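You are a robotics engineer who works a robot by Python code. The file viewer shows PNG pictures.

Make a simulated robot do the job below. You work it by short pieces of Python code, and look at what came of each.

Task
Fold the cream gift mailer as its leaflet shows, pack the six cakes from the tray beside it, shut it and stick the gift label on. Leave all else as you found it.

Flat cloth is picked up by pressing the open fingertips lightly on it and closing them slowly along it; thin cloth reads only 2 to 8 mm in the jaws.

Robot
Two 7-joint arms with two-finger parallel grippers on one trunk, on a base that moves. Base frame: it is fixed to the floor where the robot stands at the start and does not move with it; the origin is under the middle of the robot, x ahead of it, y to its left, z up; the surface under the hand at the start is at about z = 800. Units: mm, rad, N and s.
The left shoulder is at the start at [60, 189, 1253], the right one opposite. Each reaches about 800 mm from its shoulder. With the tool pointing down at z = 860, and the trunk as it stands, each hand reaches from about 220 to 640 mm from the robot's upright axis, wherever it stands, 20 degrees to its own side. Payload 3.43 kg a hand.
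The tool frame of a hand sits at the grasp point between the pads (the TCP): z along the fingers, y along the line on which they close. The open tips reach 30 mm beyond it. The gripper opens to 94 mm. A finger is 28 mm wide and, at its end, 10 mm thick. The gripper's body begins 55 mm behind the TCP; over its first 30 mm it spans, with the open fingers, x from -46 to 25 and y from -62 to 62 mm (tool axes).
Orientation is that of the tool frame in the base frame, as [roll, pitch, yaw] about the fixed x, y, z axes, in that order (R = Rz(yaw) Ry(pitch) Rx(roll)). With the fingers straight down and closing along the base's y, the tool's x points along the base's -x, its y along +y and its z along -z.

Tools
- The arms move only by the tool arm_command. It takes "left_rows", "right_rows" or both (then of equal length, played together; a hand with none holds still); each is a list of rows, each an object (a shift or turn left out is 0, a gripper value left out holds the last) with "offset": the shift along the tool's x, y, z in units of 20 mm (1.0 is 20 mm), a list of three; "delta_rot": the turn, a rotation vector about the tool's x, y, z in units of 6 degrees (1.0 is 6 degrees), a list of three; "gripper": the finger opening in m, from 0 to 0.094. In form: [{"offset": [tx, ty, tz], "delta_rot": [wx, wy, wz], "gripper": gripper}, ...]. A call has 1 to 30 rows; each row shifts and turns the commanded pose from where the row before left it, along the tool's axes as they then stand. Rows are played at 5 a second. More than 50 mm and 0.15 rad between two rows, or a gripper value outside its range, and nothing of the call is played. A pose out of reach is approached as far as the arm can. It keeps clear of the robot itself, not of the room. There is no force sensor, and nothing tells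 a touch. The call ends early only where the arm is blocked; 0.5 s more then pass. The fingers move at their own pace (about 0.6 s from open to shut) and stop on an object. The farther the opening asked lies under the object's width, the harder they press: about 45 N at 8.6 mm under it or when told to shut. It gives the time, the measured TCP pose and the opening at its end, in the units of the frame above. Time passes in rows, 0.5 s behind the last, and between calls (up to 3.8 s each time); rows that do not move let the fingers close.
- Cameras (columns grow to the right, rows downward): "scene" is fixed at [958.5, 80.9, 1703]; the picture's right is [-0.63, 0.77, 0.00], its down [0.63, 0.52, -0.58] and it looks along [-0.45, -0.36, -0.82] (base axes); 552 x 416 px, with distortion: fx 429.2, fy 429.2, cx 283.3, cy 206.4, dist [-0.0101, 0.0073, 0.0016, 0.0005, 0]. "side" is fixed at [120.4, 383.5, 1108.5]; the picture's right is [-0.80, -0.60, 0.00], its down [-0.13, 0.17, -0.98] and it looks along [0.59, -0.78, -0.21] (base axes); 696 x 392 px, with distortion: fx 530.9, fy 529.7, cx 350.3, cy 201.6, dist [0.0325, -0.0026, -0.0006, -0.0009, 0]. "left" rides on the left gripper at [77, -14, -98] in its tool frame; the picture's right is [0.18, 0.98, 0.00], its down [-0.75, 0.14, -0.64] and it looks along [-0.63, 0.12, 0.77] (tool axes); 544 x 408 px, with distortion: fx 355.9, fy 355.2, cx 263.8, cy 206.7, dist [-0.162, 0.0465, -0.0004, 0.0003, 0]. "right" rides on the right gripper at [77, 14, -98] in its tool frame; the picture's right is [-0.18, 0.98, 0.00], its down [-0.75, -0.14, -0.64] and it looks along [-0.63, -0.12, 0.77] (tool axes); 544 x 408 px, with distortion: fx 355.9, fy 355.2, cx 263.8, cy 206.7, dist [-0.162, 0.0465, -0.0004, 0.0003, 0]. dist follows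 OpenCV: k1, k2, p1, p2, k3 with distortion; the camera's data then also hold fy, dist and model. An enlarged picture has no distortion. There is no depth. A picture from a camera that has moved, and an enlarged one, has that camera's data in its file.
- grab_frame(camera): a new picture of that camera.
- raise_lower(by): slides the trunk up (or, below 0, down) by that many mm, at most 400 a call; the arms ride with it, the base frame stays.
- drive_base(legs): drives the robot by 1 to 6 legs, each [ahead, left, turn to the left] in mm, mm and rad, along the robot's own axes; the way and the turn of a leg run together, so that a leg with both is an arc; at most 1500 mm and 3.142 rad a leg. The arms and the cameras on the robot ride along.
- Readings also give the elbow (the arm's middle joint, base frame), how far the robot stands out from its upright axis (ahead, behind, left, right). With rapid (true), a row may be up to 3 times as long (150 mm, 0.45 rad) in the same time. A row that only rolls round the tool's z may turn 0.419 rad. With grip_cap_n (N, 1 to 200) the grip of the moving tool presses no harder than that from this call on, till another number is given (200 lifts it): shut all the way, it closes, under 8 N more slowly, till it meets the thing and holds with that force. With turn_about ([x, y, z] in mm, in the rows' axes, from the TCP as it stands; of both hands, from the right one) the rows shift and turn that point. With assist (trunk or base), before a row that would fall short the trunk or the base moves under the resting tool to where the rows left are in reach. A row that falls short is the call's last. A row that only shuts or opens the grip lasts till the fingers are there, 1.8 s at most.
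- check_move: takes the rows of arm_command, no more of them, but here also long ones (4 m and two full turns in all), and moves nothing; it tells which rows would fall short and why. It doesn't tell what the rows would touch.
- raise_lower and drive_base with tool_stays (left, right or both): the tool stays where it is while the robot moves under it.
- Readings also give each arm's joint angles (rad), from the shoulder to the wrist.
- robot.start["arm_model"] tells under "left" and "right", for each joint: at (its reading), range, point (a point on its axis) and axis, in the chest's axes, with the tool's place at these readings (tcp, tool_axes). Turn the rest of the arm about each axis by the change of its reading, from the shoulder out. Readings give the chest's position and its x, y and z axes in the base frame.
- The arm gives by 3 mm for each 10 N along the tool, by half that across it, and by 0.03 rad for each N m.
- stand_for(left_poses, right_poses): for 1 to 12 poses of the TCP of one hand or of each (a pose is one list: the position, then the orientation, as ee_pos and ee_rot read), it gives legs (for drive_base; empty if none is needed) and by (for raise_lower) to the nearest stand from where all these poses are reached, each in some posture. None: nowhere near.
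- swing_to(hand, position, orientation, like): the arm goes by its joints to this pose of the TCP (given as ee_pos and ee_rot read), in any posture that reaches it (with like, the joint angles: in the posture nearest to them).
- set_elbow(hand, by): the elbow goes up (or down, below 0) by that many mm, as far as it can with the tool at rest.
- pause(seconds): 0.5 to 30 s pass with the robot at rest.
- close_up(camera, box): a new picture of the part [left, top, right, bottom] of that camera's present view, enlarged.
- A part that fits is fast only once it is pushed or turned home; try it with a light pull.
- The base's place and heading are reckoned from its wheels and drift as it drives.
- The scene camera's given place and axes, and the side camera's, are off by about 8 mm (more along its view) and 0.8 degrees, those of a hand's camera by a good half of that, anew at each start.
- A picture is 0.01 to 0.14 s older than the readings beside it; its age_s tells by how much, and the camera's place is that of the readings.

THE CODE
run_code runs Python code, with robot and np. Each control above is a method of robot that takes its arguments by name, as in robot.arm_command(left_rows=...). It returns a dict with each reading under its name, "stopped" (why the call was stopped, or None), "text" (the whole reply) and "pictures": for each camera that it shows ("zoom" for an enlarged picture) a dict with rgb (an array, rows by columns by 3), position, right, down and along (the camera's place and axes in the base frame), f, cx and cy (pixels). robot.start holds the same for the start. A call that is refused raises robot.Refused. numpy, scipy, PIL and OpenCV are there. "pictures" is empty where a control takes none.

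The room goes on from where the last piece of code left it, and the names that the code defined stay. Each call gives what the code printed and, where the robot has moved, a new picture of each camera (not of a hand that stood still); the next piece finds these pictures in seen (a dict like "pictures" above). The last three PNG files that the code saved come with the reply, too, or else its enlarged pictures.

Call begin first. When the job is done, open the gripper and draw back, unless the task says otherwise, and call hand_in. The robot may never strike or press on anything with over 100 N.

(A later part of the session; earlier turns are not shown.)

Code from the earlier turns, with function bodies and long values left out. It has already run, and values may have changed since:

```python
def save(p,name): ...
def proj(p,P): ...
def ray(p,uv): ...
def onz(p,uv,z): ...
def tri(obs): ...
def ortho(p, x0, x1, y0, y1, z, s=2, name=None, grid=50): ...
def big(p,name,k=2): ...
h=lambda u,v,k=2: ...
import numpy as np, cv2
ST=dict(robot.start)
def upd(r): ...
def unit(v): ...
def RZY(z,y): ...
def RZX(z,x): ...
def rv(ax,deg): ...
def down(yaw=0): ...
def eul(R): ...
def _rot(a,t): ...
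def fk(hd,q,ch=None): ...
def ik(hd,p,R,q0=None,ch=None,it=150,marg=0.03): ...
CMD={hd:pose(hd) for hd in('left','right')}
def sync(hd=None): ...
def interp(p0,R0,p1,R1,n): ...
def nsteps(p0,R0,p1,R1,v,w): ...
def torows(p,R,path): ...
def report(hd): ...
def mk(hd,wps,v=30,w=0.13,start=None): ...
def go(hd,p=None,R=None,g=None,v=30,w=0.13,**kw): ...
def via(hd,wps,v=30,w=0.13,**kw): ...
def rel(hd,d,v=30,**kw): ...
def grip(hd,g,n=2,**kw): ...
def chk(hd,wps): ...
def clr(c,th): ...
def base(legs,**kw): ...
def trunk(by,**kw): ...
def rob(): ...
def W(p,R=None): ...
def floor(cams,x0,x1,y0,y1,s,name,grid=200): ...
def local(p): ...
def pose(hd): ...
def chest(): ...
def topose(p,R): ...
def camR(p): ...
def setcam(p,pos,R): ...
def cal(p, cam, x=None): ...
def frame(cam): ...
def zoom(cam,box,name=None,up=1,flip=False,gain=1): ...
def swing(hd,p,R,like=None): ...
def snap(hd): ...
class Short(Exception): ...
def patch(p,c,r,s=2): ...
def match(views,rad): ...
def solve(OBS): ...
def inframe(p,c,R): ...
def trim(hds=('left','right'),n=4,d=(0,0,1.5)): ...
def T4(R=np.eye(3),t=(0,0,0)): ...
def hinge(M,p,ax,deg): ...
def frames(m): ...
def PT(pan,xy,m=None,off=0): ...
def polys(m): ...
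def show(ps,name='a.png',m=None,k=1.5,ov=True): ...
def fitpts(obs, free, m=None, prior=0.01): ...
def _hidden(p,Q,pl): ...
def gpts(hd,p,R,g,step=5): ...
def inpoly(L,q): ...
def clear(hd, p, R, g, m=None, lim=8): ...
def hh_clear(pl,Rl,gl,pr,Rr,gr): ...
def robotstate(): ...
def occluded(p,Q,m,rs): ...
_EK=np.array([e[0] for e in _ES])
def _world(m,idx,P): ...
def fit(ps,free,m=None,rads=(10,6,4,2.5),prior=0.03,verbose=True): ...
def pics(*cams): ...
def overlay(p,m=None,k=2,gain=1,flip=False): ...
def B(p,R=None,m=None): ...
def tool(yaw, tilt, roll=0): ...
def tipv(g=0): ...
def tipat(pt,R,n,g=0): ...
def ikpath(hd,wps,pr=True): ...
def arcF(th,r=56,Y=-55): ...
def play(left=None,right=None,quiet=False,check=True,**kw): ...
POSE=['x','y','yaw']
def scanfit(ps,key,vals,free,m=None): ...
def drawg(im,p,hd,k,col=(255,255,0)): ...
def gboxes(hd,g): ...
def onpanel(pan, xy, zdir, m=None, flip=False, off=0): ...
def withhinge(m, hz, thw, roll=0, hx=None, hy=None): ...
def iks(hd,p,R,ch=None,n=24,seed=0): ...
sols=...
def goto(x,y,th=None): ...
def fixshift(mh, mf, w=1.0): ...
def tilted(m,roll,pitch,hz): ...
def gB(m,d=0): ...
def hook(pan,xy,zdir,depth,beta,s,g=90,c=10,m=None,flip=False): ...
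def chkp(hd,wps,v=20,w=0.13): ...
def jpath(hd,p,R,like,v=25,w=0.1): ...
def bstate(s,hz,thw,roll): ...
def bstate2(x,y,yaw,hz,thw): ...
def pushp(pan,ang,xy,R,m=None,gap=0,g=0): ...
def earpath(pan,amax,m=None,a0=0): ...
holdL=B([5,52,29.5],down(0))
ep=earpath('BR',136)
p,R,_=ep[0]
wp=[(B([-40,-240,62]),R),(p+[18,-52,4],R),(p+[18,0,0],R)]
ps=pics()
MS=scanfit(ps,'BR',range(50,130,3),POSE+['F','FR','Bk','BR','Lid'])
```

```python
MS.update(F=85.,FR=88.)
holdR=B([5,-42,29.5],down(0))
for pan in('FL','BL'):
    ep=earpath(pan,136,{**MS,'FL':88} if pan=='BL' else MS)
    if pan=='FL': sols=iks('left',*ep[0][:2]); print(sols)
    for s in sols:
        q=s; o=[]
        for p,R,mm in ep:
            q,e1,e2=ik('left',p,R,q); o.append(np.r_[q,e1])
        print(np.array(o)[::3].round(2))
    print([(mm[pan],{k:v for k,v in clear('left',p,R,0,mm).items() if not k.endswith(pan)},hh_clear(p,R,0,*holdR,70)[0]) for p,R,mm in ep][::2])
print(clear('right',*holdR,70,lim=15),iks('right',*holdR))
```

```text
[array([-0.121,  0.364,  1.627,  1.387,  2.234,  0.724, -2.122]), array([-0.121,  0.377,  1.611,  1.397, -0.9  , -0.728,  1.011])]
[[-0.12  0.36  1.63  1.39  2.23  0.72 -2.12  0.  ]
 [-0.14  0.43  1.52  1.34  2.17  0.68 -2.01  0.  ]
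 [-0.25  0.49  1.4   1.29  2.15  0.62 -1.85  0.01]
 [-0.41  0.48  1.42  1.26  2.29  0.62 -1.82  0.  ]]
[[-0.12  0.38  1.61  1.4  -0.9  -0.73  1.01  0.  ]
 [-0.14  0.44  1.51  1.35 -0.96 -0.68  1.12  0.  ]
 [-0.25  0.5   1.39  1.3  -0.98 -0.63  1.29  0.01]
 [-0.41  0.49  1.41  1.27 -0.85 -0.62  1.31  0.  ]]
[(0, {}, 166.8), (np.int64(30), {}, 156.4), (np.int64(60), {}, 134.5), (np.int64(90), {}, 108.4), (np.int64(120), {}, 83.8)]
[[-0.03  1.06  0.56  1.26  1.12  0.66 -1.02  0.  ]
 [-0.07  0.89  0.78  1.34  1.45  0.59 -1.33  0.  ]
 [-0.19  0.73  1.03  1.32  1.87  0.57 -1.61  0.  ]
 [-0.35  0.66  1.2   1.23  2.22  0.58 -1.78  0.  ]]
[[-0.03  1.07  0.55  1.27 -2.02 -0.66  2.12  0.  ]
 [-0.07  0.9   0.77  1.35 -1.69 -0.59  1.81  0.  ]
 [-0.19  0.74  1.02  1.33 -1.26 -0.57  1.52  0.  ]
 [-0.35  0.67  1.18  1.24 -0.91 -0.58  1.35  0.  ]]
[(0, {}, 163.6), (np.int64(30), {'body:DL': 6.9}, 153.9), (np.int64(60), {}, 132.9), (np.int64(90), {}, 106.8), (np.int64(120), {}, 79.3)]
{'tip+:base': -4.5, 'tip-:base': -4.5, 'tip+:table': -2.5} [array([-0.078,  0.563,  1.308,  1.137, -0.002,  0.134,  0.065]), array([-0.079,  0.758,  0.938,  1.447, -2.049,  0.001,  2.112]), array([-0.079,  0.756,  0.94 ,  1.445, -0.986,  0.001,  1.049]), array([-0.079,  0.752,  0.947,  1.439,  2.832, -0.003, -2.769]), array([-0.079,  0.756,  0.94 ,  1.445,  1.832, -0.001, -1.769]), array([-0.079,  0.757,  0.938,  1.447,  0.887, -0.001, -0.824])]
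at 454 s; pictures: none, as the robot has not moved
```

```python
def holdpose(X,Y,tilt=15,press=4,yaw=0,m=None):
    R=tool(yaw,tilt); t=np.radians(tilt); h=2+32*np.cos(t)+12.5*abs(np.sin(t))-press
    p=np.array([X,Y,h])-R[:,2]*[1,1,0]*32
    return B(p,R,m)
holdR=holdpose(10,-42)
via('right',[(CMD['right'][0]+[-20,0,110],None)],quiet=True)
via('left',[(CMD['left'][0]+[0,0,115],None)],quiet=True); grip('left',0,quiet=True)
ep=earpath('FL',136); p,R,_=ep[0]
jp=jpath('left',p+[-20,10,120],R,[-0.1,0.3,1.2,1.8,-0.9,-0.7,1.0]); print(np.array([a[0] for a in jp]).round()[::2])
play(left=jp)
jp=jpath('right',holdR[0]+[-10,0,110],holdR[1],[-0.08,0.5,0.9,1.8,0,-0.3,0.05]); print(np.array([a[0] for a in jp]).round()[::2],[clear('right',*a,0) for a in jp])
play(right=jp)
grip('right',70,quiet=True); via('right',[(holdR[0]+[0,0,15],holdR[1])],quiet=True); go('right',*holdR,v=6)
via('left',[(p+[-20,0,0],R)])
via('left',[e[:2] for e in ep],v=8)
via('left',[e[:2] for e in ep[-2:3:-1]],v=10,quiet=True)
ps=pics(); MS=scanfit(ps,'FL',range(50,130,3),POSE+['F','FL']); show([ps[0],ps[2]],k=1.3)
```

```text
[[371. -50. 943.]
 [376.   0. 942.]
 [356.  46. 944.]
 [313.  70. 952.]
 [264.  71. 966.]
 [240.  67. 976.]]
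NOT PLAYED (from row 0): left hand would fall short: row 9, 10 (row 9: the arm would meet the robot's body; short by 25.0 mm and 0.087 rad; the last pose is in reach with the trunk moved by -100.0 mm; with assist the robot looks for a place from which the rows are in reach)
Traceback (most recent call last):
  File "code72", line 11, in <module>
    play(left=jp)
    ~~~~^^^^^^^^^
  File "code44", line 12, in play
    print('NOT PLAYED (from row %d):'%i,t); raise Short()
                                            ^^^^^^^^^^^^^
Short
at 458 s; pictures: scene, right, left, side
```

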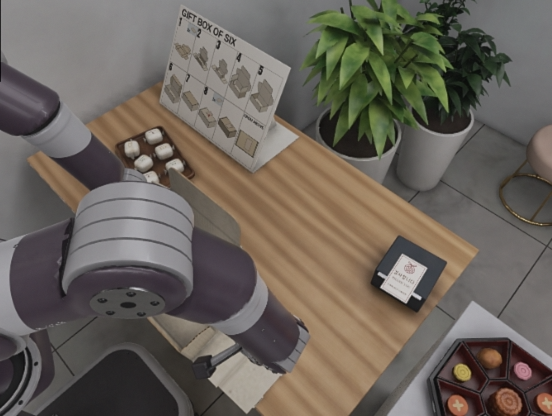

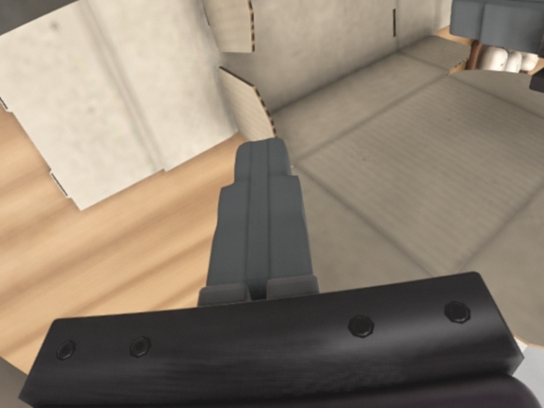

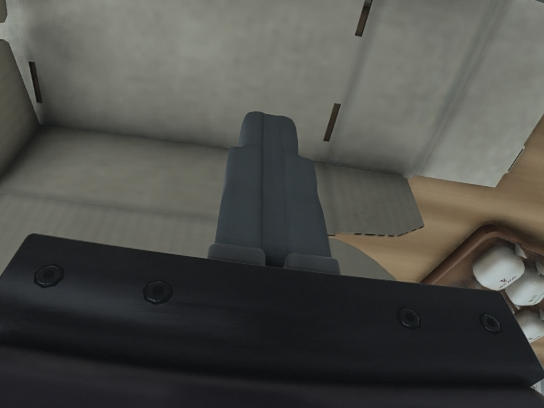

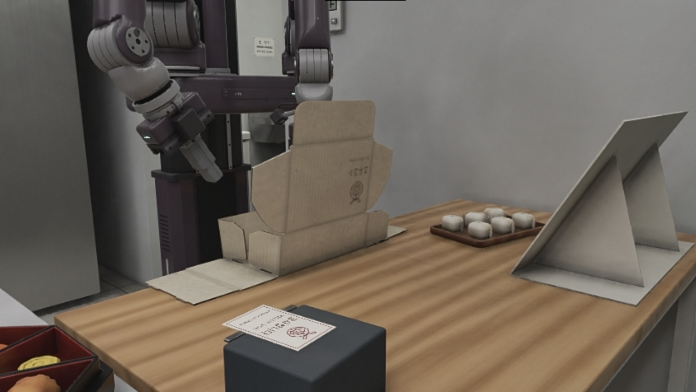

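```python
goto(-40,0); trim()
ps=pics(); mh=fit(ps[:2],POSE); mf=fit(ps[2:],POSE); MS=fit(ps,POSE)
holdR=holdpose(10,-42)
ep=earpath('FL',136); p,R,_=ep[0]
jp=jpath('left',p+[-20,10,85],R,[-0.1,0.3,1.2,1.8,-0.9,-0.7,1.0]); print(np.array([a[0] for a in jp]).round()[::2],[clear('left',*a,0) for a in jp])
play(left=jp)
jp=jpath('right',holdR[0]+[-10,0,110],holdR[1],[-0.08,0.5,0.9,1.8,0,-0.3,0.05]); print(np.array([a[0] for a in jp]).round()[::2],[clear('right',*a,0) for a in jp])
play(right=jp)
grip('right',70,quiet=True); via('right',[(holdR[0]+[0,0,15],holdR[1])],quiet=True); go('right',*holdR,v=6)
via('left',[(p+[-20,0,0],R)])
via('left',[e[:2] for e in ep],v=8)
via('left',[e[:2] for e in ep[-2:3:-1]],v=10,quiet=True)
ps=pics(); MS=scanfit(ps,'FL',range(50,130,3),POSE+['F','FL']); show([ps[0],ps[2]],k=1.3)
```

```text
None [763.6, -501.4, 2.906] [763.4, -501.8, 1244.1]
[ -41.014    0.363 1244.1  ] -0.2237501845545745
left trim [ 0.59 -0.89 -0.53] [-0.   -0.03 -0.  ] sd [0.39 0.18 0.48]
right trim [0.18 1.12 0.05] [ 0.08 -0.05 -0.03] sd [0.57 0.38 0.34]
x=359.7 y=-124.2 yaw=0.9 | n [270, 357] med 0.33
x=359.4 y=-124.3 yaw=0.4 | n [216, 601] med 0.33
x=359.7 y=-124.3 yaw=0.9 | n [268, 358, 210, 595] med 0.32
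[[323. -51. 939.]
 [336.  -3. 930.]
 [326.  45. 924.]
 [285.  68. 927.]
 [241.  68. 940.]] [{}, {}, {}, {}, {}, {}, {}, {}, {}, {}]
left t 463.8 pos [237.9  68.  940.6] err [-0.9  0.4 -0.2] rerr [ 0.2 -0.1  0.1] grip 0.1 q [-0.05  0.55  0.8   2.15 -0.86 -0.78  0.87]
[[ 331. -302.  994.]
 [ 374. -274.  993.]
 [ 414. -244.  989.]
 [ 426. -218.  976.]
 [ 396. -192.  956.]
 [ 353. -167.  943.]] [{}, {}, {}, {}, {}, {'tip+:Lid': 4.0, 'tip-:Lid': 3.0, 'tip+:DR': 7.7, 'tip-:DR': 2.8}, {'tip+:Lid': 1.9, 'tip-:Lid': 0.9, 'tip-:DR': 6.8}, {}, {}, {}, {}, {}]
right t 467.3 pos [ 352.3 -166.3  943.2] err [ 0.2 -0.   1.1] rerr [0.1 0.  0. ] grip 0.0 q [-0.07  0.    1.42  1.4  -0.22  0.06  0.27]
right t 470.9 pos [ 363.2 -165.4  833.4] err [1.2 1.  1.3] rerr [ 0.  -0.1 -0. ] grip 70.2 q [-0.07  0.37  1.68  0.8  -0.44  0.03  0.5 ]
left t 472.4 pos [238.3  57.4 857.5] err [-0.5 -0.2  1.7] rerr [ 0.   0.1 -0.1] grip 0.1 q [-0.11  0.84  0.88  1.85 -0.77 -0.85  0.81]
left t 477.5 pos [321.6 -19.9 859.3] err [-0.7  0.1 -0. ] rerr [ 0.   0.1 -0.1] grip 0.1 q [-0.35  0.92  0.64  1.7  -0.82 -0.68  1.2 ]
x=360.4 y=-124.2 yaw=0.8 F=84.4 FL=98.7 | n [109, 68, 591, 587] med 0.3
at 480 s; pictures: scene, right, left, side, a.png
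```

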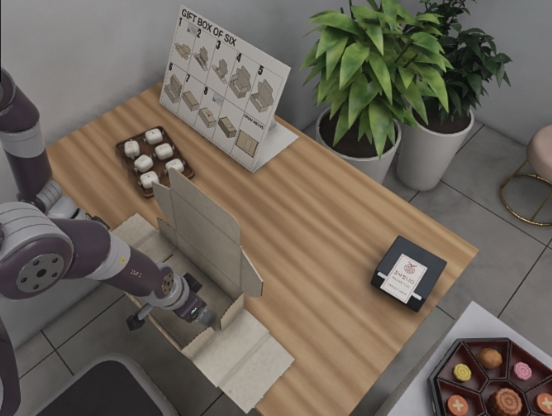

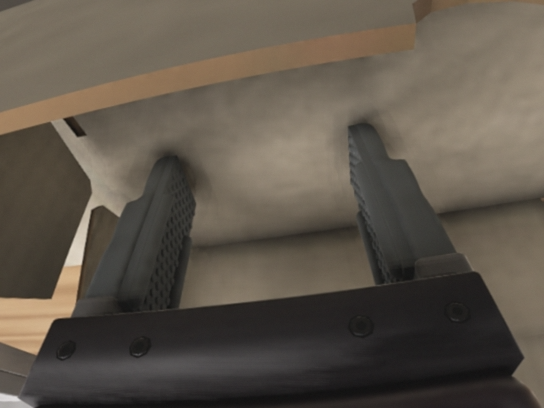

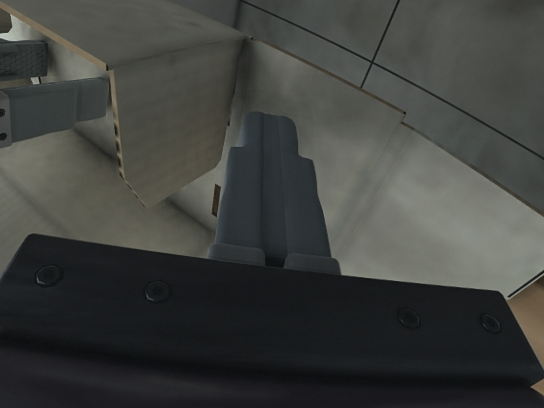

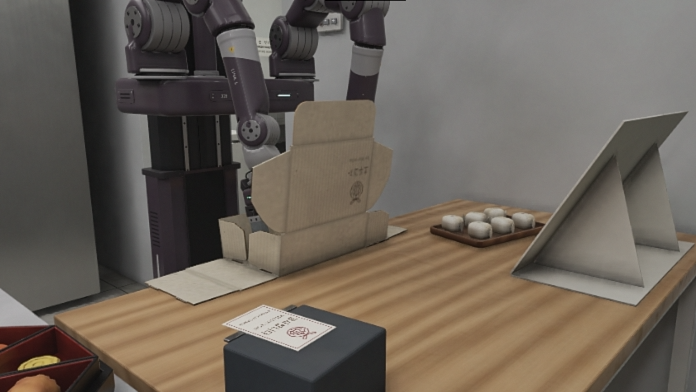

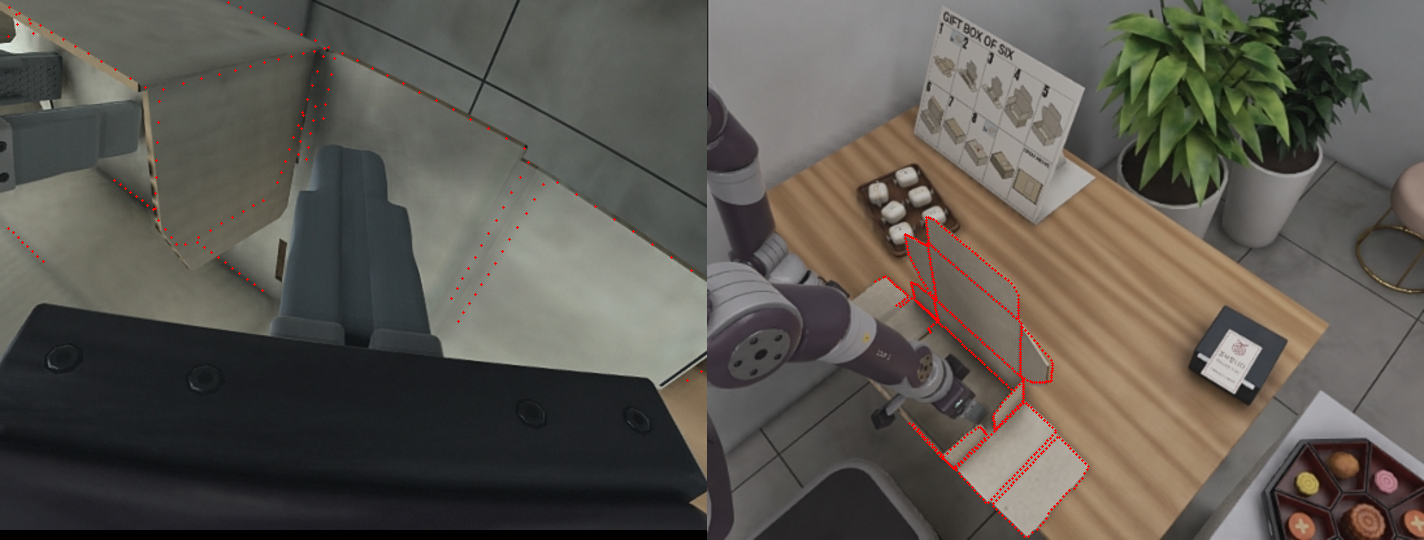

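```python
TH=2.4
src=open('lib5.py').read()
src=src[src.index('def _world'):]
src=src.replace('''def _world(m,idx,P):
    F=frames(m); out=np.zeros((len(idx),3))
    for k,M in F.items():
        s=_EK[idx]==k; out[s]=P[idx[s]]@M[:3,:3].T+M[:3,3]''','''def _world(m,idx,P,o=None):
    F=frames(m); out=np.zeros((len(idx),3))
    for k,M in F.items():
        s=_EK[idx]==k; out[s]=P[idx[s]]@M[:3,:3].T+M[:3,3]
        if o is not None and (o-M[:3,3])@M[:3,2]<0: out[s]-=TH*M[:3,2]''')
src=src.replace("_world(m,allx,_EP);","_world(m,allx,_EP,p['position']);").replace("_world(m,allx,_EP+_ED);","_world(m,allx,_EP+_ED,p['position']);").replace("_world(m,i,_EP)","_world(m,i,_EP,p['position'])").replace("_world(m,np.arange(len(_ES)),_EP);","_world(m,np.arange(len(_ES)),_EP,p['position']);")
exec(src); open('lib6.py','w').write(src)
def safe(hd,path,g,m=None,lim=4,ignore=()):
    bad={}
    for a in path:
        for k,v in clear(hd,a[0],a[1],a[2] if len(a)>2 and a[2] is not None and np.isscalar(a[2]) else g,m,lim).items():
            if k.split(':')[1] not in ignore: bad[k]=min(v,bad.get(k,99))
    if bad: print('TOO NEAR',hd,bad); raise Short()
    return path
MS['z']=801.8
m=fit(ps,POSE+['z','F','FL','FR','BR','Bk','Lid'],{**MS,'FL':92})
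m=fit(ps[:1],['x','y','F','FL'],m,rads=(5,3,2))
show([ps[0]],k=2,m=m)
```

```text
x=360.8 y=-125.9 yaw=0.9 z=802.0 F=85.4 FL=90.5 FR=91.5 BR=86.4 Bk=86.0 Lid=-3.8 | n [112, 62, 595, 592] med 0.29
x=360.6 y=-129.2 F=85.7 FL=87.8 | n [109] med 0.31
at 480 s; pictures: a.png
```

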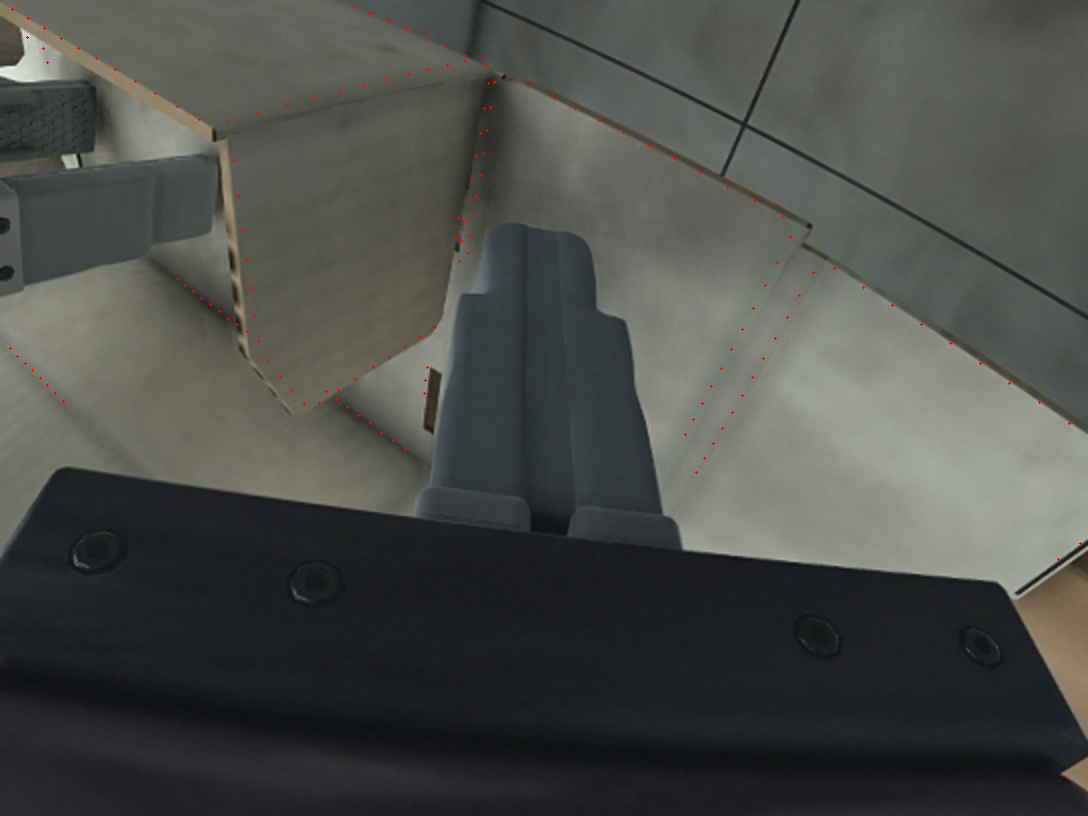

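```python
MS.update(x=360.6,y=-126.5,yaw=0.9,F=85.4,FL=89.5,FR=89.,BR=86.4,Bk=85.,Lid=-2.5)
rel('right',[0,0,-2],quiet=True)
ep=earpath('BL',135); p,R,_=ep[0]
path=mk('left',[(B([-40,240,62]),R),(p+[18,52,4],R),(p+[18,0,0],R)],20)
safe('left',path,0); play(left=path,quiet=True)
via('left',[e[:2] for e in ep],v=8)
via('left',[e[:2] for e in ep[-2:3:-1]],v=10,quiet=True)
rel('left',[-25,25,25],quiet=True)
ps=pics(); MS=scanfit(ps,'BL',range(50,130,3),POSE+['F','FL','Bk','BL','Lid']); show([ps[0],ps[2]],k=1.3)
```

```text
left t 489.1 pos [382.6 -22.6 856.6] err [-0.6  0.7  0.7] rerr [0.  0.1 0.1] grip 0.1 q [-0.31  1.02  0.52  1.58 -0.93 -0.59  1.33]
x=360.6 y=-126.5 yaw=1.0 F=86.3 FL=89.3(±2) Bk=87.4 BL=93.4 Lid=-3.7 | n [150, 66, 531, 570] med 0.25
at 492 s; pictures: scene, left, side, a.png
```

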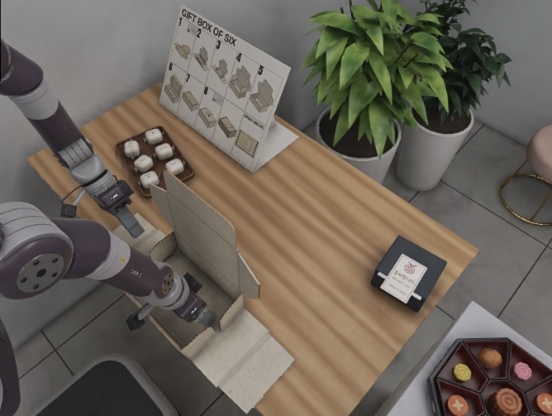

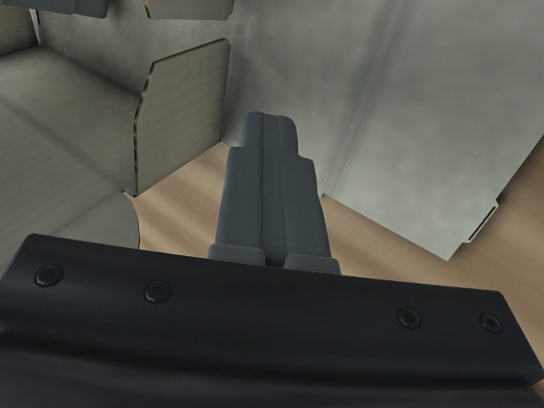

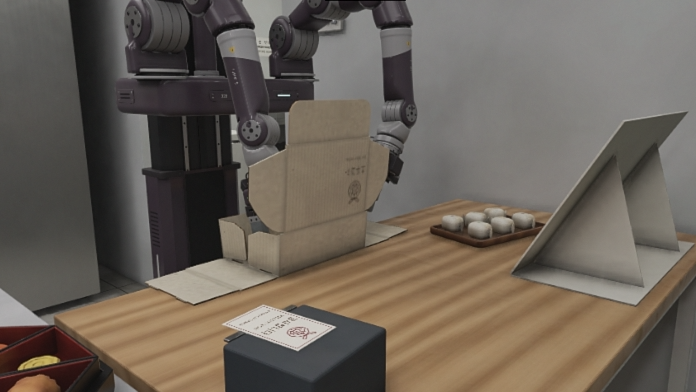

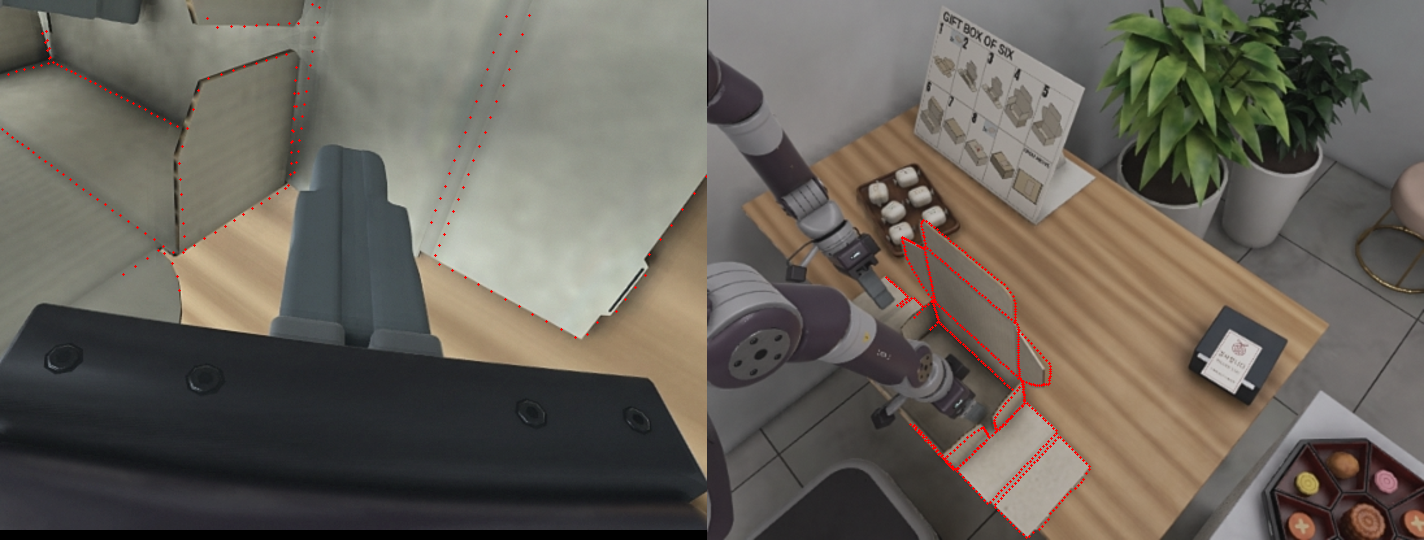

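```python
MS.update(Bk=86.5,BL=92.)
def sidelift(n,amax=88):
    s=1 if n=='L' else -1; Q=rv([0,0,1],MS['yaw']); R=Q@RZX([0.62,-0.45*s,-0.64],[-1,0,-1]); pan='S'+n
    top=lambda X,z: (tipat(B([X,s*172,z]),R,Q@[1,0,0]),R,MS)
    out=[top(-112,45),top(-112,-24),top(-56,-24),top(-56,0)]
    for a in list(range(15,amax-5,15))+[amax]:
        out.append(pushp(pan,a,(np.interp(a,[15,45,75],[-58,-50,-30]),s*172),R))
    return out
sl=sidelift('L'); q=np.array(ST['left_joint angles'])
for p,R,mm in sl:
    q,e1,e2=ik('left',p,R,q); print(mm['SL'],p.round(),q.round(2),round(e1),clear('left',p,R,0,mm),hh_clear(p,R,0,*pose('right'),70)[0])
pre=[(B([-40,220,90]),CMD['left'][1]),(sl[0][0]+[10,0,30],sl[0][1])]
safe('left',mk('left',pre+[s[:2] for s in sl[:2]],15),0)
print(chkp('left',pre+[s[:2] for s in sl],v=30))
```

```text
1.8856149209383815 [214.  50. 859.] [-0.67  0.86  1.34  1.63  0.05 -1.56  0.47] 0 {} 167.4
1.8856149209383815 [214.  50. 790.] [-0.67  1.15  1.31  1.32  0.05 -1.51  0.47] 0 {} 179.4
1.8856149209383815 [270.  51. 790.] [-0.4   1.11  1.22  1.32 -0.16 -1.37  0.33] 0 {'tip+:SL': 4.5, 'tip-:SL': 2.3, 'fin+:SL': 2.2, 'fin-:SL': 2.1, 'fin+:SL2': 5.2, 'fin+:SL3': 6.8} 159.1
1.8856149209383815 [270.  51. 814.] [-0.4   1.    1.25  1.41 -0.16 -1.38  0.32] 0 {'tip+:SL': -5.8, 'tip-:SL': -5.7, 'fin+:SL': 5.2, 'fin+:SL2': 7.9} 154.2
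15 [273.  65. 824.] [-0.29  0.96  1.26  1.45 -0.25 -1.38  0.27] 0 {'tip+:SL': -4.0, 'tip-:SL': -6.0, 'fin+:SL': 4.0, 'fin-:SL': 4.0, 'tip+:SL2': -5.0, 'tip-:SL2': 0.1, 'fin+:SL2': 2.2, 'fin-:SL2': 5.6, 'tip+:SL3': -4.2, 'tip-:SL3': 5.8, 'fin+:SL3': -1.9, 'fin-:SL3': 6.5} 165.9
30 [277.  60. 837.] [-0.31  0.9   1.25  1.5  -0.23 -1.37  0.28] 0 {'tip+:SL': -0.5, 'tip-:SL': -5.4, 'fin+:SL': 3.6, 'fin-:SL': -0.4, 'tip+:SL2': -1.5, 'tip-:SL2': -4.0, 'fin+:SL2': -1.8, 'fin-:SL2': -0.6, 'tip+:SL3': -1.5, 'tip-:SL3': 0.7, 'fin+:SL3': -4.2, 'fin-:SL3': -0.2} 158.9
45 [281.  51. 849.] [-0.36  0.85  1.24  1.54 -0.19 -1.35  0.31] 0 {'tip+:SL': 4.5, 'tip-:SL': -3.7, 'fin+:SL': 7.0, 'fin-:SL': -3.9, 'tip+:SL2': 3.4, 'tip-:SL2': -3.7, 'fin+:SL2': 3.2, 'fin-:SL2': -4.8, 'tip+:SL3': 3.4, 'tip-:SL3': 1.3, 'fin+:SL3': 1.5, 'fin-:SL3': -4.8, 'pod:SL3': 4.6} 148.9
60 [291.  40. 858.] [-0.4   0.81  1.22  1.57 -0.16 -1.32  0.34] 0 {'tip-:SL': -0.8, 'fin-:SL': -1.2, 'tip-:SL2': 0.5, 'fin-:SL2': -2.6, 'tip-:SL3': 3.2, 'fin-:SL3': -2.0, 'pod:SL3': -1.0} 135.5
75 [302.  27. 864.] [-0.45  0.79  1.18  1.57 -0.12 -1.27  0.36] 0 {'tip-:SL': -0.1, 'fin-:SL': 3.4, 'tip-:SL2': 5.4, 'fin-:SL2': 2.8, 'fin-:SL3': 3.9} 121.0
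88 [308.  15. 871.] [-0.5   0.76  1.16  1.59 -0.09 -1.24  0.39] 0 {'tip-:FL': 3.1, 'tip-:SL': -0.1, 'fin-:SL': 7.9, 'tip-:SL2': 6.1, 'fin-:SL2': 7.6, 'fin-:SL3': 7.6} 108.2
left hand would fall short: row 8, 9, 10, 11 (row 8: the arm would meet the robot's body; short by 14.0 mm and 0.105 rad; another posture of the arm reaches the last pose; with assist the robot looks for a place from which the rows are in reach)
at 492 s; pictures: scene, side
```

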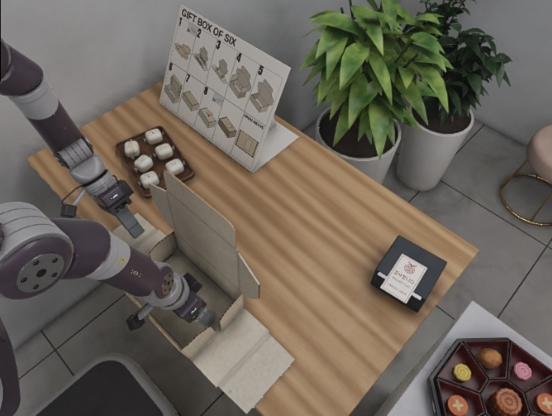

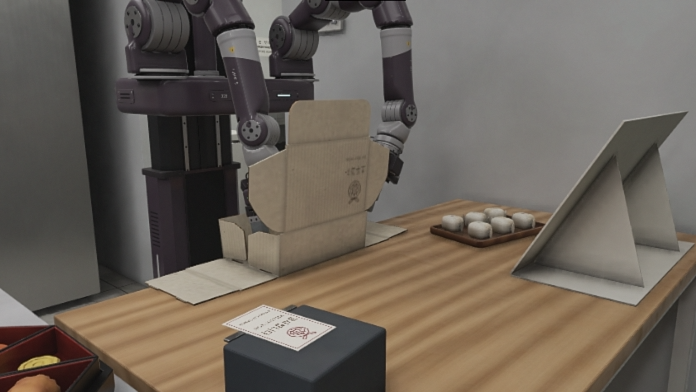

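```python
def sidetool(n,tilt,fx=0.0):
    s=1 if n=='L' else -1; t=np.radians(tilt)
    return rv([0,0,1],MS['yaw'])@RZX([fx,-s*np.sin(t),-np.cos(t)],[-1,0,0])
def tipmid(n,X,Y,z,tilt):
    s=1 if n=='L' else -1; R=sidetool(n,tilt); return B([X,s*Y,z])-R[:,2]*32,R
print(B([-46,270,0]),B([-46,255,0]))
w0=[tipmid('L',-40,250,80,45),tipmid('L',-66,295,40,55),tipmid('L',-66,292,-24,55),tipmid('L',-66,256,-24,55)]
w1=[tipmid('L',-66,252,8,55),tipmid('L',-60,243,35,55),tipmid('L',-45,228,58,58),tipmid('L',-25,205,72,60)]
w2=[tipmid('L',-10,180,72,60),tipmid('L',0,158,60,60),tipmid('L',0,140,54,60),tipmid('L',0,128,52,60)]
ikpath('left',w0+w1+w2)
safe('left',mk('left',w0,10),0,lim=2)
rel('right',[0,0,-2],quiet=True)
via('left',w0,v=20)
via('left',w1,v=7)
ps=pics(); m=scanfit(ps,'SL',range(10,80,3),POSE+['SL','SL2','SL3'],{**MS,'SL2':10,'SL3':10}); show([ps[0],ps[2]],k=1.3,m=m)
```

```text
[310.01  142.689 800.   ] [310.266 127.691 800.   ]
[316. 145. 903.] [ 0.32  0.99  0.4   1.83 -1.8  -0.77  1.47] 0.0 0.0
[289. 194. 858.] [ 0.57  1.25  0.36  1.63 -2.06 -0.91  1.47] 0.0 0.0
[289. 191. 794.] [ 0.56  1.47  0.34  1.43 -2.05 -0.91  1.47] 0.1 0.0
[290. 155. 794.] [ 0.46  1.45  0.38  1.46 -1.91 -0.9   1.4 ] 0.0 0.0
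[290. 151. 826.] [ 0.44  1.33  0.4   1.57 -1.88 -0.9   1.38] 0.0 0.0
[296. 142. 853.] [ 0.41  1.24  0.41  1.65 -1.85 -0.91  1.39] 0.0 0.0
[311. 128. 875.] [ 0.37  1.21  0.39  1.66 -1.84 -0.98  1.44] 0.0 0.0
[332. 106. 888.] [ 0.29  1.2   0.37  1.64 -1.8  -1.03  1.49] 0.0 0.0
[347.  81. 888.] [ 0.2   1.21  0.36  1.62 -1.73 -1.04  1.53] 0.0 0.0
[357.  59. 876.] [ 0.14  1.25  0.35  1.56 -1.67 -1.04  1.55] 0.0 0.0
[358.  41. 870.] [ 0.08  1.27  0.35  1.55 -1.62 -1.05  1.54] 0.0 0.0
[358.  29. 868.] [ 0.05  1.28  0.35  1.54 -1.58 -1.05  1.54] 0.0 0.0
TOO NEAR left {'fin-:SL3': 0.1}
Traceback (most recent call last):
  File "code77", line 12, in <module>
    safe('left',mk('left',w0,10),0,lim=2)
    ~~~~^^^^^^^^^^^^^^^^^^^^^^^^^^^^^^^^^
  File "code74", line 20, in safe
    if bad: print('TOO NEAR',hd,bad); raise Short()
                                      ^^^^^^^^^^^^^
Short
at 492 s; pictures: none, as the robot has not moved
```

```python
safe('left',mk('left',w0[:3],10),0,lim=3)
rel('right',[0,0,-2],quiet=True)
via('left',w0,v=20)
via('left',w1,v=7)
ps=pics(); m=scanfit(ps,'SL',range(10,80,3),POSE+['SL','SL2','SL3'],{**MS,'SL2':10,'SL3':10}); show([ps[0],ps[2]],k=1.3,m=m)
```

```text
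left t 496.5 pos [288.4 155.5 793. ] err [-1.4  1.  -1.4] rerr [-0.1  0.1  0.2] grip 0.1 q [ 0.47  1.46  0.37  1.46 -1.92 -0.91  1.4 ]
left t 500.8 pos [330.6 107.6 888.3] err [-1.   1.9  0.3] rerr [-0.2 -0.  -0.3] grip 0.1 q [ 0.3   1.2   0.36  1.64 -1.82 -1.03  1.5 ]
x=360.0 y=-125.8 yaw=0.8 SL=38.1 SL2=5.7(±9) SL3=9.7(±9) | n [154, 59, 550, 547] med 0.33
at 501 s; pictures: scene, left, side, a.png
```

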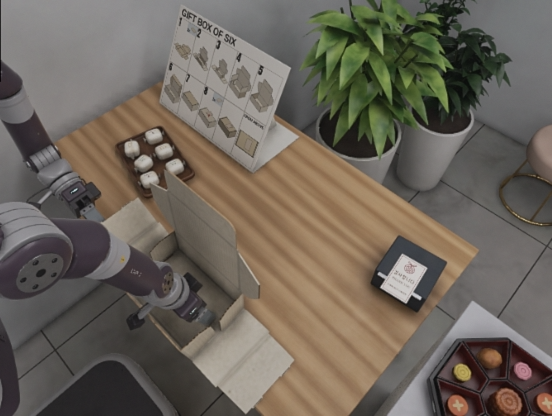

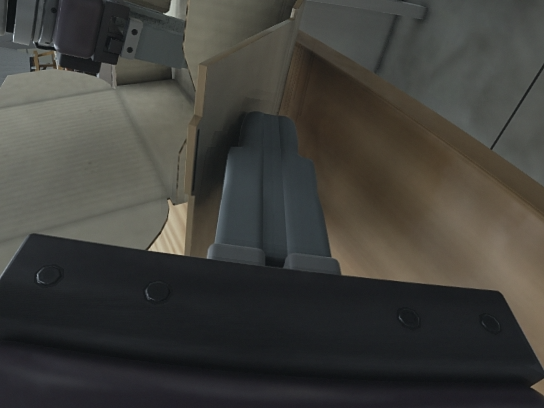

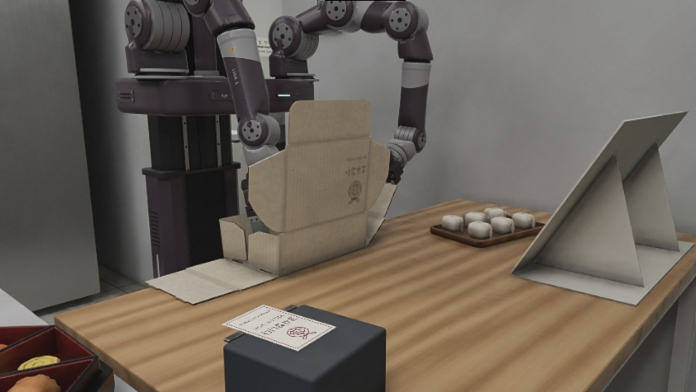

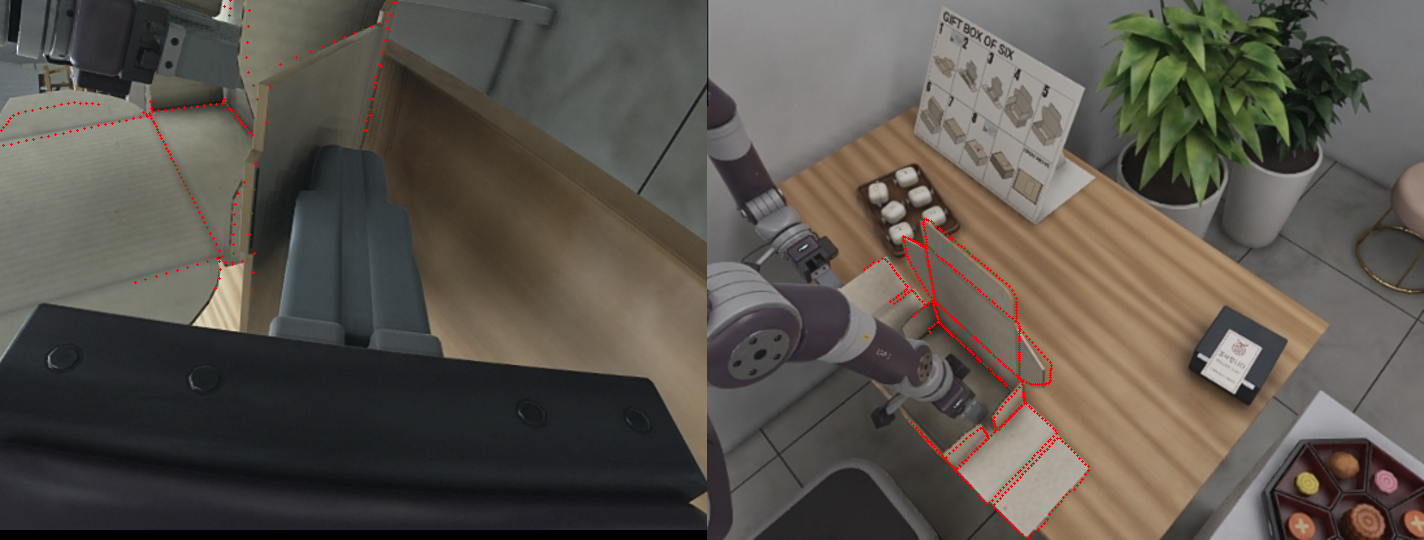

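```python
via('left',w2,v=7)
ps=pics(); m=scanfit(ps,'SL',range(60,100,3),POSE+['SL','SL2','SL3'],{**MS,'SL2':3,'SL3':3}); show([ps[0],ps[2]],k=1.3,m=m)
def rollpose(n,phi,sl=88,a1=38,a2=38,X=0,m=None,gap=0):
    s=1 if n=='L' else -1; mm={**(m or MS),'S'+n:sl,'S'+n+'2':phi/2,'S'+n+'3':phi/2}
    P1=PT('S'+n,(X,s*(191.8-a1)),mm,-1.4-gap); P2=PT('S'+n+'3',(X,s*(199+a2)),mm,-1.4-gap)
    g=np.linalg.norm(P2-P1); y=(P2-P1)/g; Q=rv([0,0,1],mm['yaw']); x=Q@[-1,0,0]; z=np.cross(x,y)
    if z@(Q@[0,-s,-0.6])<0: y=-y; z=-z
    R=np.stack([x,y,z],1)
    return (P1+P2)/2-z*31,R,g,mm
RP=[(40,34),(60,35),(80,37),(100,39),(120,41),(140,43),(155,45),(168,46),(178,46)]
q=np.array(ST['left_joint angles'])
for phi,a in RP:
    p,R,g,mm=rollpose('L',phi,a1=a,a2=a); q,e1,e2=ik('left',p,R,q)
    print(phi,p.round(),round(g),q.round(2),round(e1),clear('left',p,R,g,mm,lim=3),hh_clear(p,R,g,*pose('right'),70)[0],clear('right',*pose('right'),70,mm).keys())
```

```text
left t 503.9 pos [356.7  30.6 868.7] err [-1.3  1.4  0.7] rerr [-0.3  0.1 -0.3] grip 0.1 q [ 0.05  1.27  0.35  1.54 -1.6  -1.05  1.54]
x=359.7 y=-125.1 yaw=1.0 SL=84.0 SL2=5.5(±17) SL3=-5.0(±19) | n [23, 64, 561, 514] med 0.32
40 [358.  11. 887.] 72 [ 0.05  1.35  0.34  1.47 -1.59 -1.26  1.55] 0 {'tip+:FL': 2.5, 'tip+:SL': -0.2, 'tip-:SL3': -0.0} 80.6 dict_keys(['tip+:base', 'tip-:base', 'tip+:table'])
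60 [358.   4. 887.] 69 [-0.02  1.23  0.35  1.57 -1.53 -1.08  1.55] 0 {'tip+:FL': 2.5, 'tip+:SL': -0.4, 'tip-:SL3': -0.3} 68.8 dict_keys(['tip+:base', 'tip-:base', 'tip+:table'])
80 [359.  -3. 885.] 66 [-0.09  1.14  0.36  1.64 -1.46 -0.91  1.57] 0 {'tip+:FL': 2.6, 'tip+:SL': 0.6, 'tip-:SL3': 0.7} 59.4 dict_keys(['tip+:base', 'tip-:base', 'tip+:table'])
100 [359.  -9. 881.] 59 [-0.18  1.08  0.35  1.69 -1.41 -0.73  1.62] 0 {'tip+:FL': 2.6, 'tip+:SL': -0.1, 'tip-:SL3': -0.2} 54.5 dict_keys(['tip+:base', 'tip-:base', 'tip+:table'])
120 [359. -12. 876.] 51 [-0.27  1.05  0.32  1.71 -1.39 -0.54  1.7 ] 0 {'tip+:FL': 2.7, 'tip+:SL': 0.7, 'tip-:SL3': 0.7} 55.5 dict_keys(['tip+:base', 'tip-:base', 'tip+:table'])
140 [359. -14. 870.] 39 [-0.36  1.06  0.25  1.73 -1.47 -0.36  1.86] 0 {'tip+:FL': 2.8, 'tip+:SL': 0.2, 'tip-:SL3': 0.1} 61.3 dict_keys(['tip+:base', 'tip-:base', 'tip+:table'])
155 [359. -14. 866.] 29 [-0.42  1.12  0.11  1.78 -1.67 -0.23  2.12] 0 {'tip+:FL': 2.8, 'tip+:SL': 0.7, 'tip-:SL3': 0.6} 66.7 dict_keys(['tip+:base', 'tip-:base', 'tip+:table'])
168 [359. -13. 863.] 20 [-0.47  1.26 -0.15  1.88 -2.19 -0.15  2.69] 0 {'tip+:FL': 2.9, 'tip+:SL': 0.3, 'tip-:SL3': 0.6} 60.8 dict_keys(['tip+:base', 'tip-:base', 'tip+:table'])
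178 [359. -12. 862.] 12 [-0.5   1.39 -0.41  2.03 -2.45 -0.1   2.97] 10 {'tip-:BL': 1.8, 'fin-:BL': 1.7, 'tip+:SL': 0.4, 'fin+:SL': 0.9, 'fin+:SL2': 1.2, 'fin-:SL2': 1.2, 'tip-:SL3': 0.4, 'fin-:SL3': 0.9} 57.1 dict_keys(['tip+:base', 'tip-:base', 'tip+:table'])
at 504 s; pictures: scene, left, side, a.png
```

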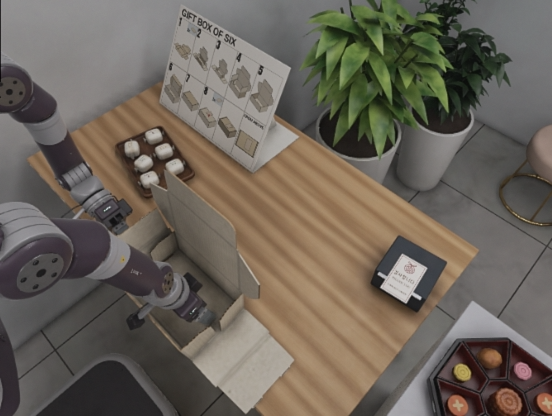

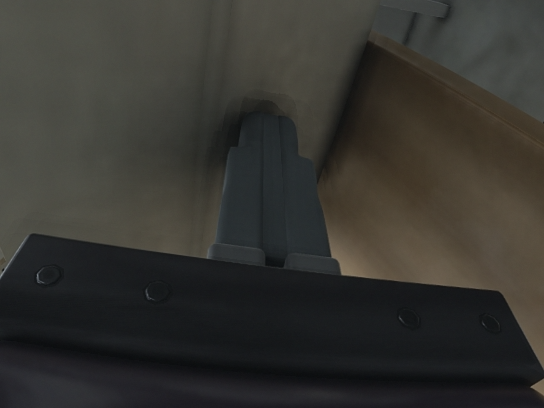

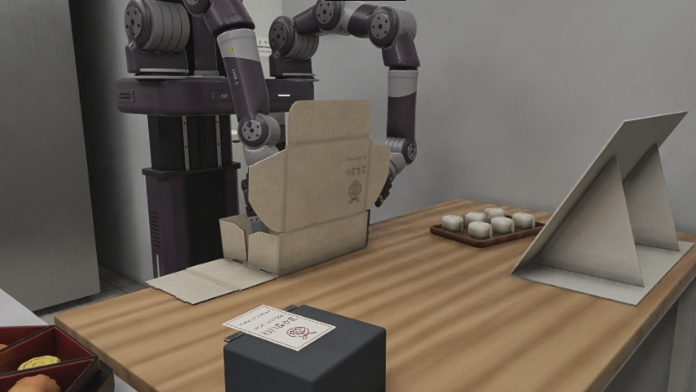

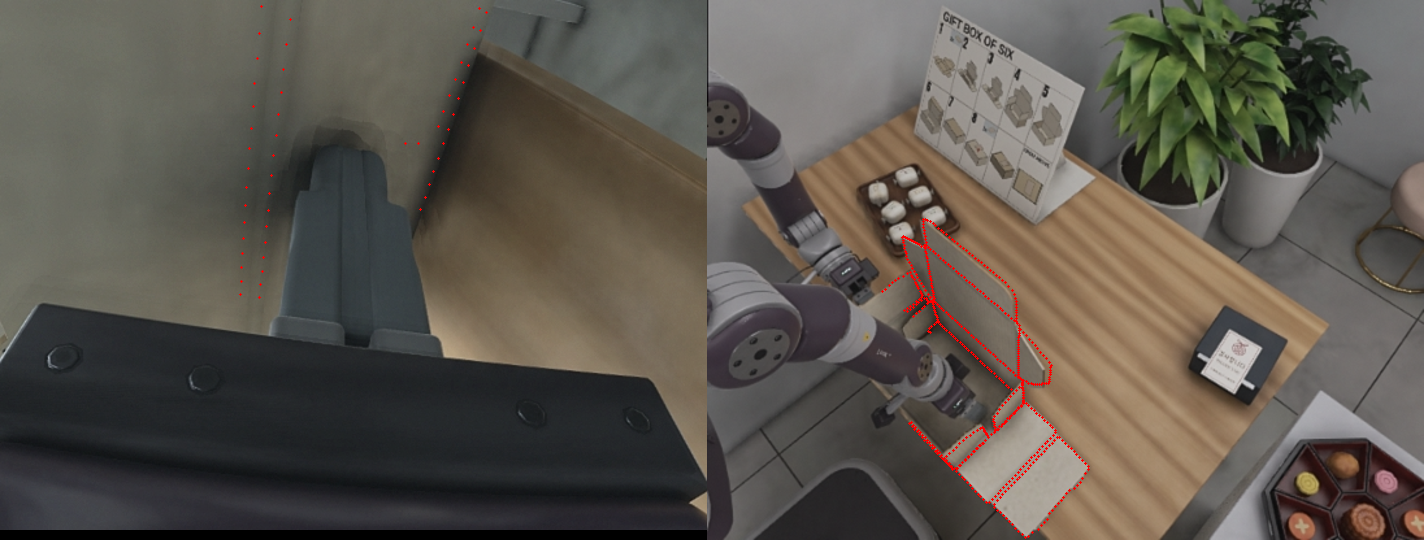

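```python
def rollpose(n,phi,sl=88,a1=38,a2=38,X=0,m=None,gap=0,lean=0):
    s=1 if n=='L' else -1; mm={**(m or MS),'S'+n:sl,'S'+n+'2':phi/2,'S'+n+'3':phi/2}
    P1=PT('S'+n,(X,s*(191.8-a1)),mm,-1.4-gap); P2=PT('S'+n+'3',(X,s*(199+a2)),mm,-1.4-gap)
    g=np.linalg.norm(P2-P1); y=(P2-P1)/g; Q=rv([0,0,1],mm['yaw']); x=Q@[-1,0,0]; z=np.cross(x,y)
    if z@(Q@[0,-s,-0.6])<0: y=-y; z=-z
    l=np.radians(lean); z2=z*np.cos(l)-x*np.sin(l); R=RZY(z2,y)
    dep=31*np.cos(l)+12.5*np.sin(l)
    return (P1+P2)/2-z*dep+x*(np.sin(l)*22),R,g,mm
def rollpath(n,phis,sl=88,m=None,**kw):
    return [rollpose(n,f,sl=sl,a1=np.interp(f,[40,140,180],[35,45,50]),a2=np.interp(f,[40,140,180],[35,45,50]),lean=np.interp(f,[60,150],[0,24]),m=m,**kw) for f in phis]
MS.update(x=360.2,y=-125.8,yaw=0.9,SL=84.,SL2=0.,SL3=0.)
rp=rollpath('L',[40,55,70,82,92,102,111,120,128,136,143,150,156,162,168,174,178])
q=np.array(ST['left_joint angles'])
for p,R,g,mm in rp:
    q,e1,e2=ik('left',p,R,q)
    print(round(mm['SL2']*2),p.round(),round(g),q.round(2),round(e1),{k:v for k,v in clear('left',p,R,g,mm,lim=3).items() if k[-2:] not in('FL','BL')},hh_clear(p,R,g,*pose('right'),70)[0])
p,R,g,_=rp[0]; out=rv([0,0,1],MS['yaw'])@[0,1,0]
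via('left',[(CMD['left'][0]+out*50,None),(p+out*95,R)],v=12,quiet=True)
grip('left',g,quiet=True)
via('left',[(p,R)],v=8)
def stepg(hd,steps,n=3,**kw):
    path=[]; st=CMD[hd]; last=ST[hd+'_gripper_width']
    for p,R,g in steps:
        seg=interp(*st,p,R,max(n,nsteps(*st,p,R,6,0.06))); st=(p,R)
        if abs(g-last)>=3.2: k=len(seg)//2; seg[k]=seg[k]+(g,); last=g
        path+=seg
    return play(**{hd:path},**kw)
stepg('left',[r[:3] for r in rp[1:6]])
ps=pics(); m=fit(ps,POSE+['SL','SL2','SL3'],rp[5][3]); show([ps[0],ps[2]],k=1.3,m=m)
```

```text
40 [358.  12. 887.] 74 [ 0.05  1.35  0.34  1.47 -1.59 -1.26  1.55] 0 {'tip+:SL': -0.5, 'tip-:SL3': -0.3} 80.7
55 [358.   6. 887.] 73 [ 0.    1.26  0.35  1.55 -1.55 -1.13  1.55] 0 {'tip+:SL': 0.5, 'tip-:SL3': 0.1} 70.8
70 [357.   0. 886.] 71 [-0.05  1.17  0.38  1.63 -1.41 -1.    1.49] 0 {'tip+:SL': -0.1, 'tip-:SL3': 0.3} 62.4
82 [356.  -3. 885.] 68 [-0.11  1.1   0.42  1.69 -1.26 -0.91  1.41] 0 {'tip+:SL': -0.2, 'tip-:SL3': -0.4} 57.3
92 [355.  -6. 883.] 65 [-0.16  1.04  0.45  1.73 -1.11 -0.85  1.32] 0 {'tip+:SL': 0.6, 'tip-:SL3': 0.1} 54.4
102 [354.  -8. 881.] 61 [-0.22  1.    0.48  1.76 -0.95 -0.79  1.24] 0 {'tip+:SL': 0.3, 'tip-:SL3': 0.8} 52.9
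111 [353. -10. 879.] 57 [-0.28  0.96  0.51  1.77 -0.8  -0.74  1.15] 0 {'tip+:SL': 0.1, 'tip-:SL3': 0.4} 53.2
120 [352. -12. 876.] 53 [-0.34  0.93  0.54  1.78 -0.63 -0.7   1.05] 0 {'tip+:SL': 0.1, 'tip-:SL3': 0.1} 54.2
128 [352. -13. 874.] 48 [-0.39  0.9   0.57  1.78 -0.48 -0.67  0.95] 0 {'tip+:SL': 0.5, 'tip-:SL3': 0.2} 56.0
136 [351. -13. 872.] 43 [-0.45  0.89  0.59  1.77 -0.31 -0.64  0.85] 0 {'tip+:SL': 0.8, 'tip-:SL3': 0.5} 58.8
143 [350. -13. 870.] 39 [-0.5   0.88  0.6   1.76 -0.17 -0.62  0.75] 0 {'tip+:SL': 0.2, 'tip-:SL3': 0.7} 61.9
150 [349. -13. 868.] 34 [-0.54  0.88  0.61  1.76 -0.02 -0.61  0.64] 0 {'tip+:SL': 0.1, 'tip-:SL3': 0.1} 65.6
156 [349. -13. 866.] 29 [-0.57  0.88  0.59  1.75  0.08 -0.56  0.56] 0 {'tip+:SL': 0.3, 'tip-:SL3': 0.2} 64.0
162 [349. -13. 864.] 25 [-0.6   0.89  0.58  1.74  0.19 -0.52  0.47] 0 {'tip+:SL': 0.5, 'tip-:SL3': 0.3} 62.0
168 [349. -12. 863.] 20 [-0.62  0.9   0.56  1.74  0.3  -0.49  0.37] 0 {'tip+:SL': 0.5, 'tip-:SL3': 0.4} 60.1
174 [349. -12. 862.] 15 [-0.64  0.92  0.53  1.73  0.43 -0.46  0.25] 0 {'tip+:SL': 0.4, 'fin+:SL': 1.8, 'fin+:SL2': 3.0, 'fin-:SL2': 3.0, 'tip-:SL3': 0.5, 'fin-:SL3': 1.7} 58.2
178 [349. -11. 861.] 12 [-0.66  0.94  0.5   1.74  0.53 -0.45  0.17] 0 {'tip+:SL': 0.4, 'fin+:SL': 0.9, 'fin+:SL2': 1.3, 'fin-:SL2': 1.3, 'tip-:SL3': 0.4, 'fin-:SL3': 0.8} 57.1
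left t 509.9 pos [357.   14.8 887.5] err [-1.   3.2  0.7] rerr [-0.5  0.1 -0.2] grip 74.1 q [ 0.06  1.35  0.34  1.48 -1.6  -1.26  1.54]
left t 513.3 pos [353.7  -7.  882.9] err [-0.4  1.3  2.2] rerr [-0.4 -0.3 -0. ] grip 61.2 q [-0.22  0.99  0.5   1.76 -0.95 -0.8   1.22]
x=358.9 y=-124.9 yaw=1.1 SL=91.8 SL2=41.3(±11) SL3=53.8(±11) | n [72, 56, 533, 511] med 0.32
at 513 s; pictures: scene, left, side, a.png
```

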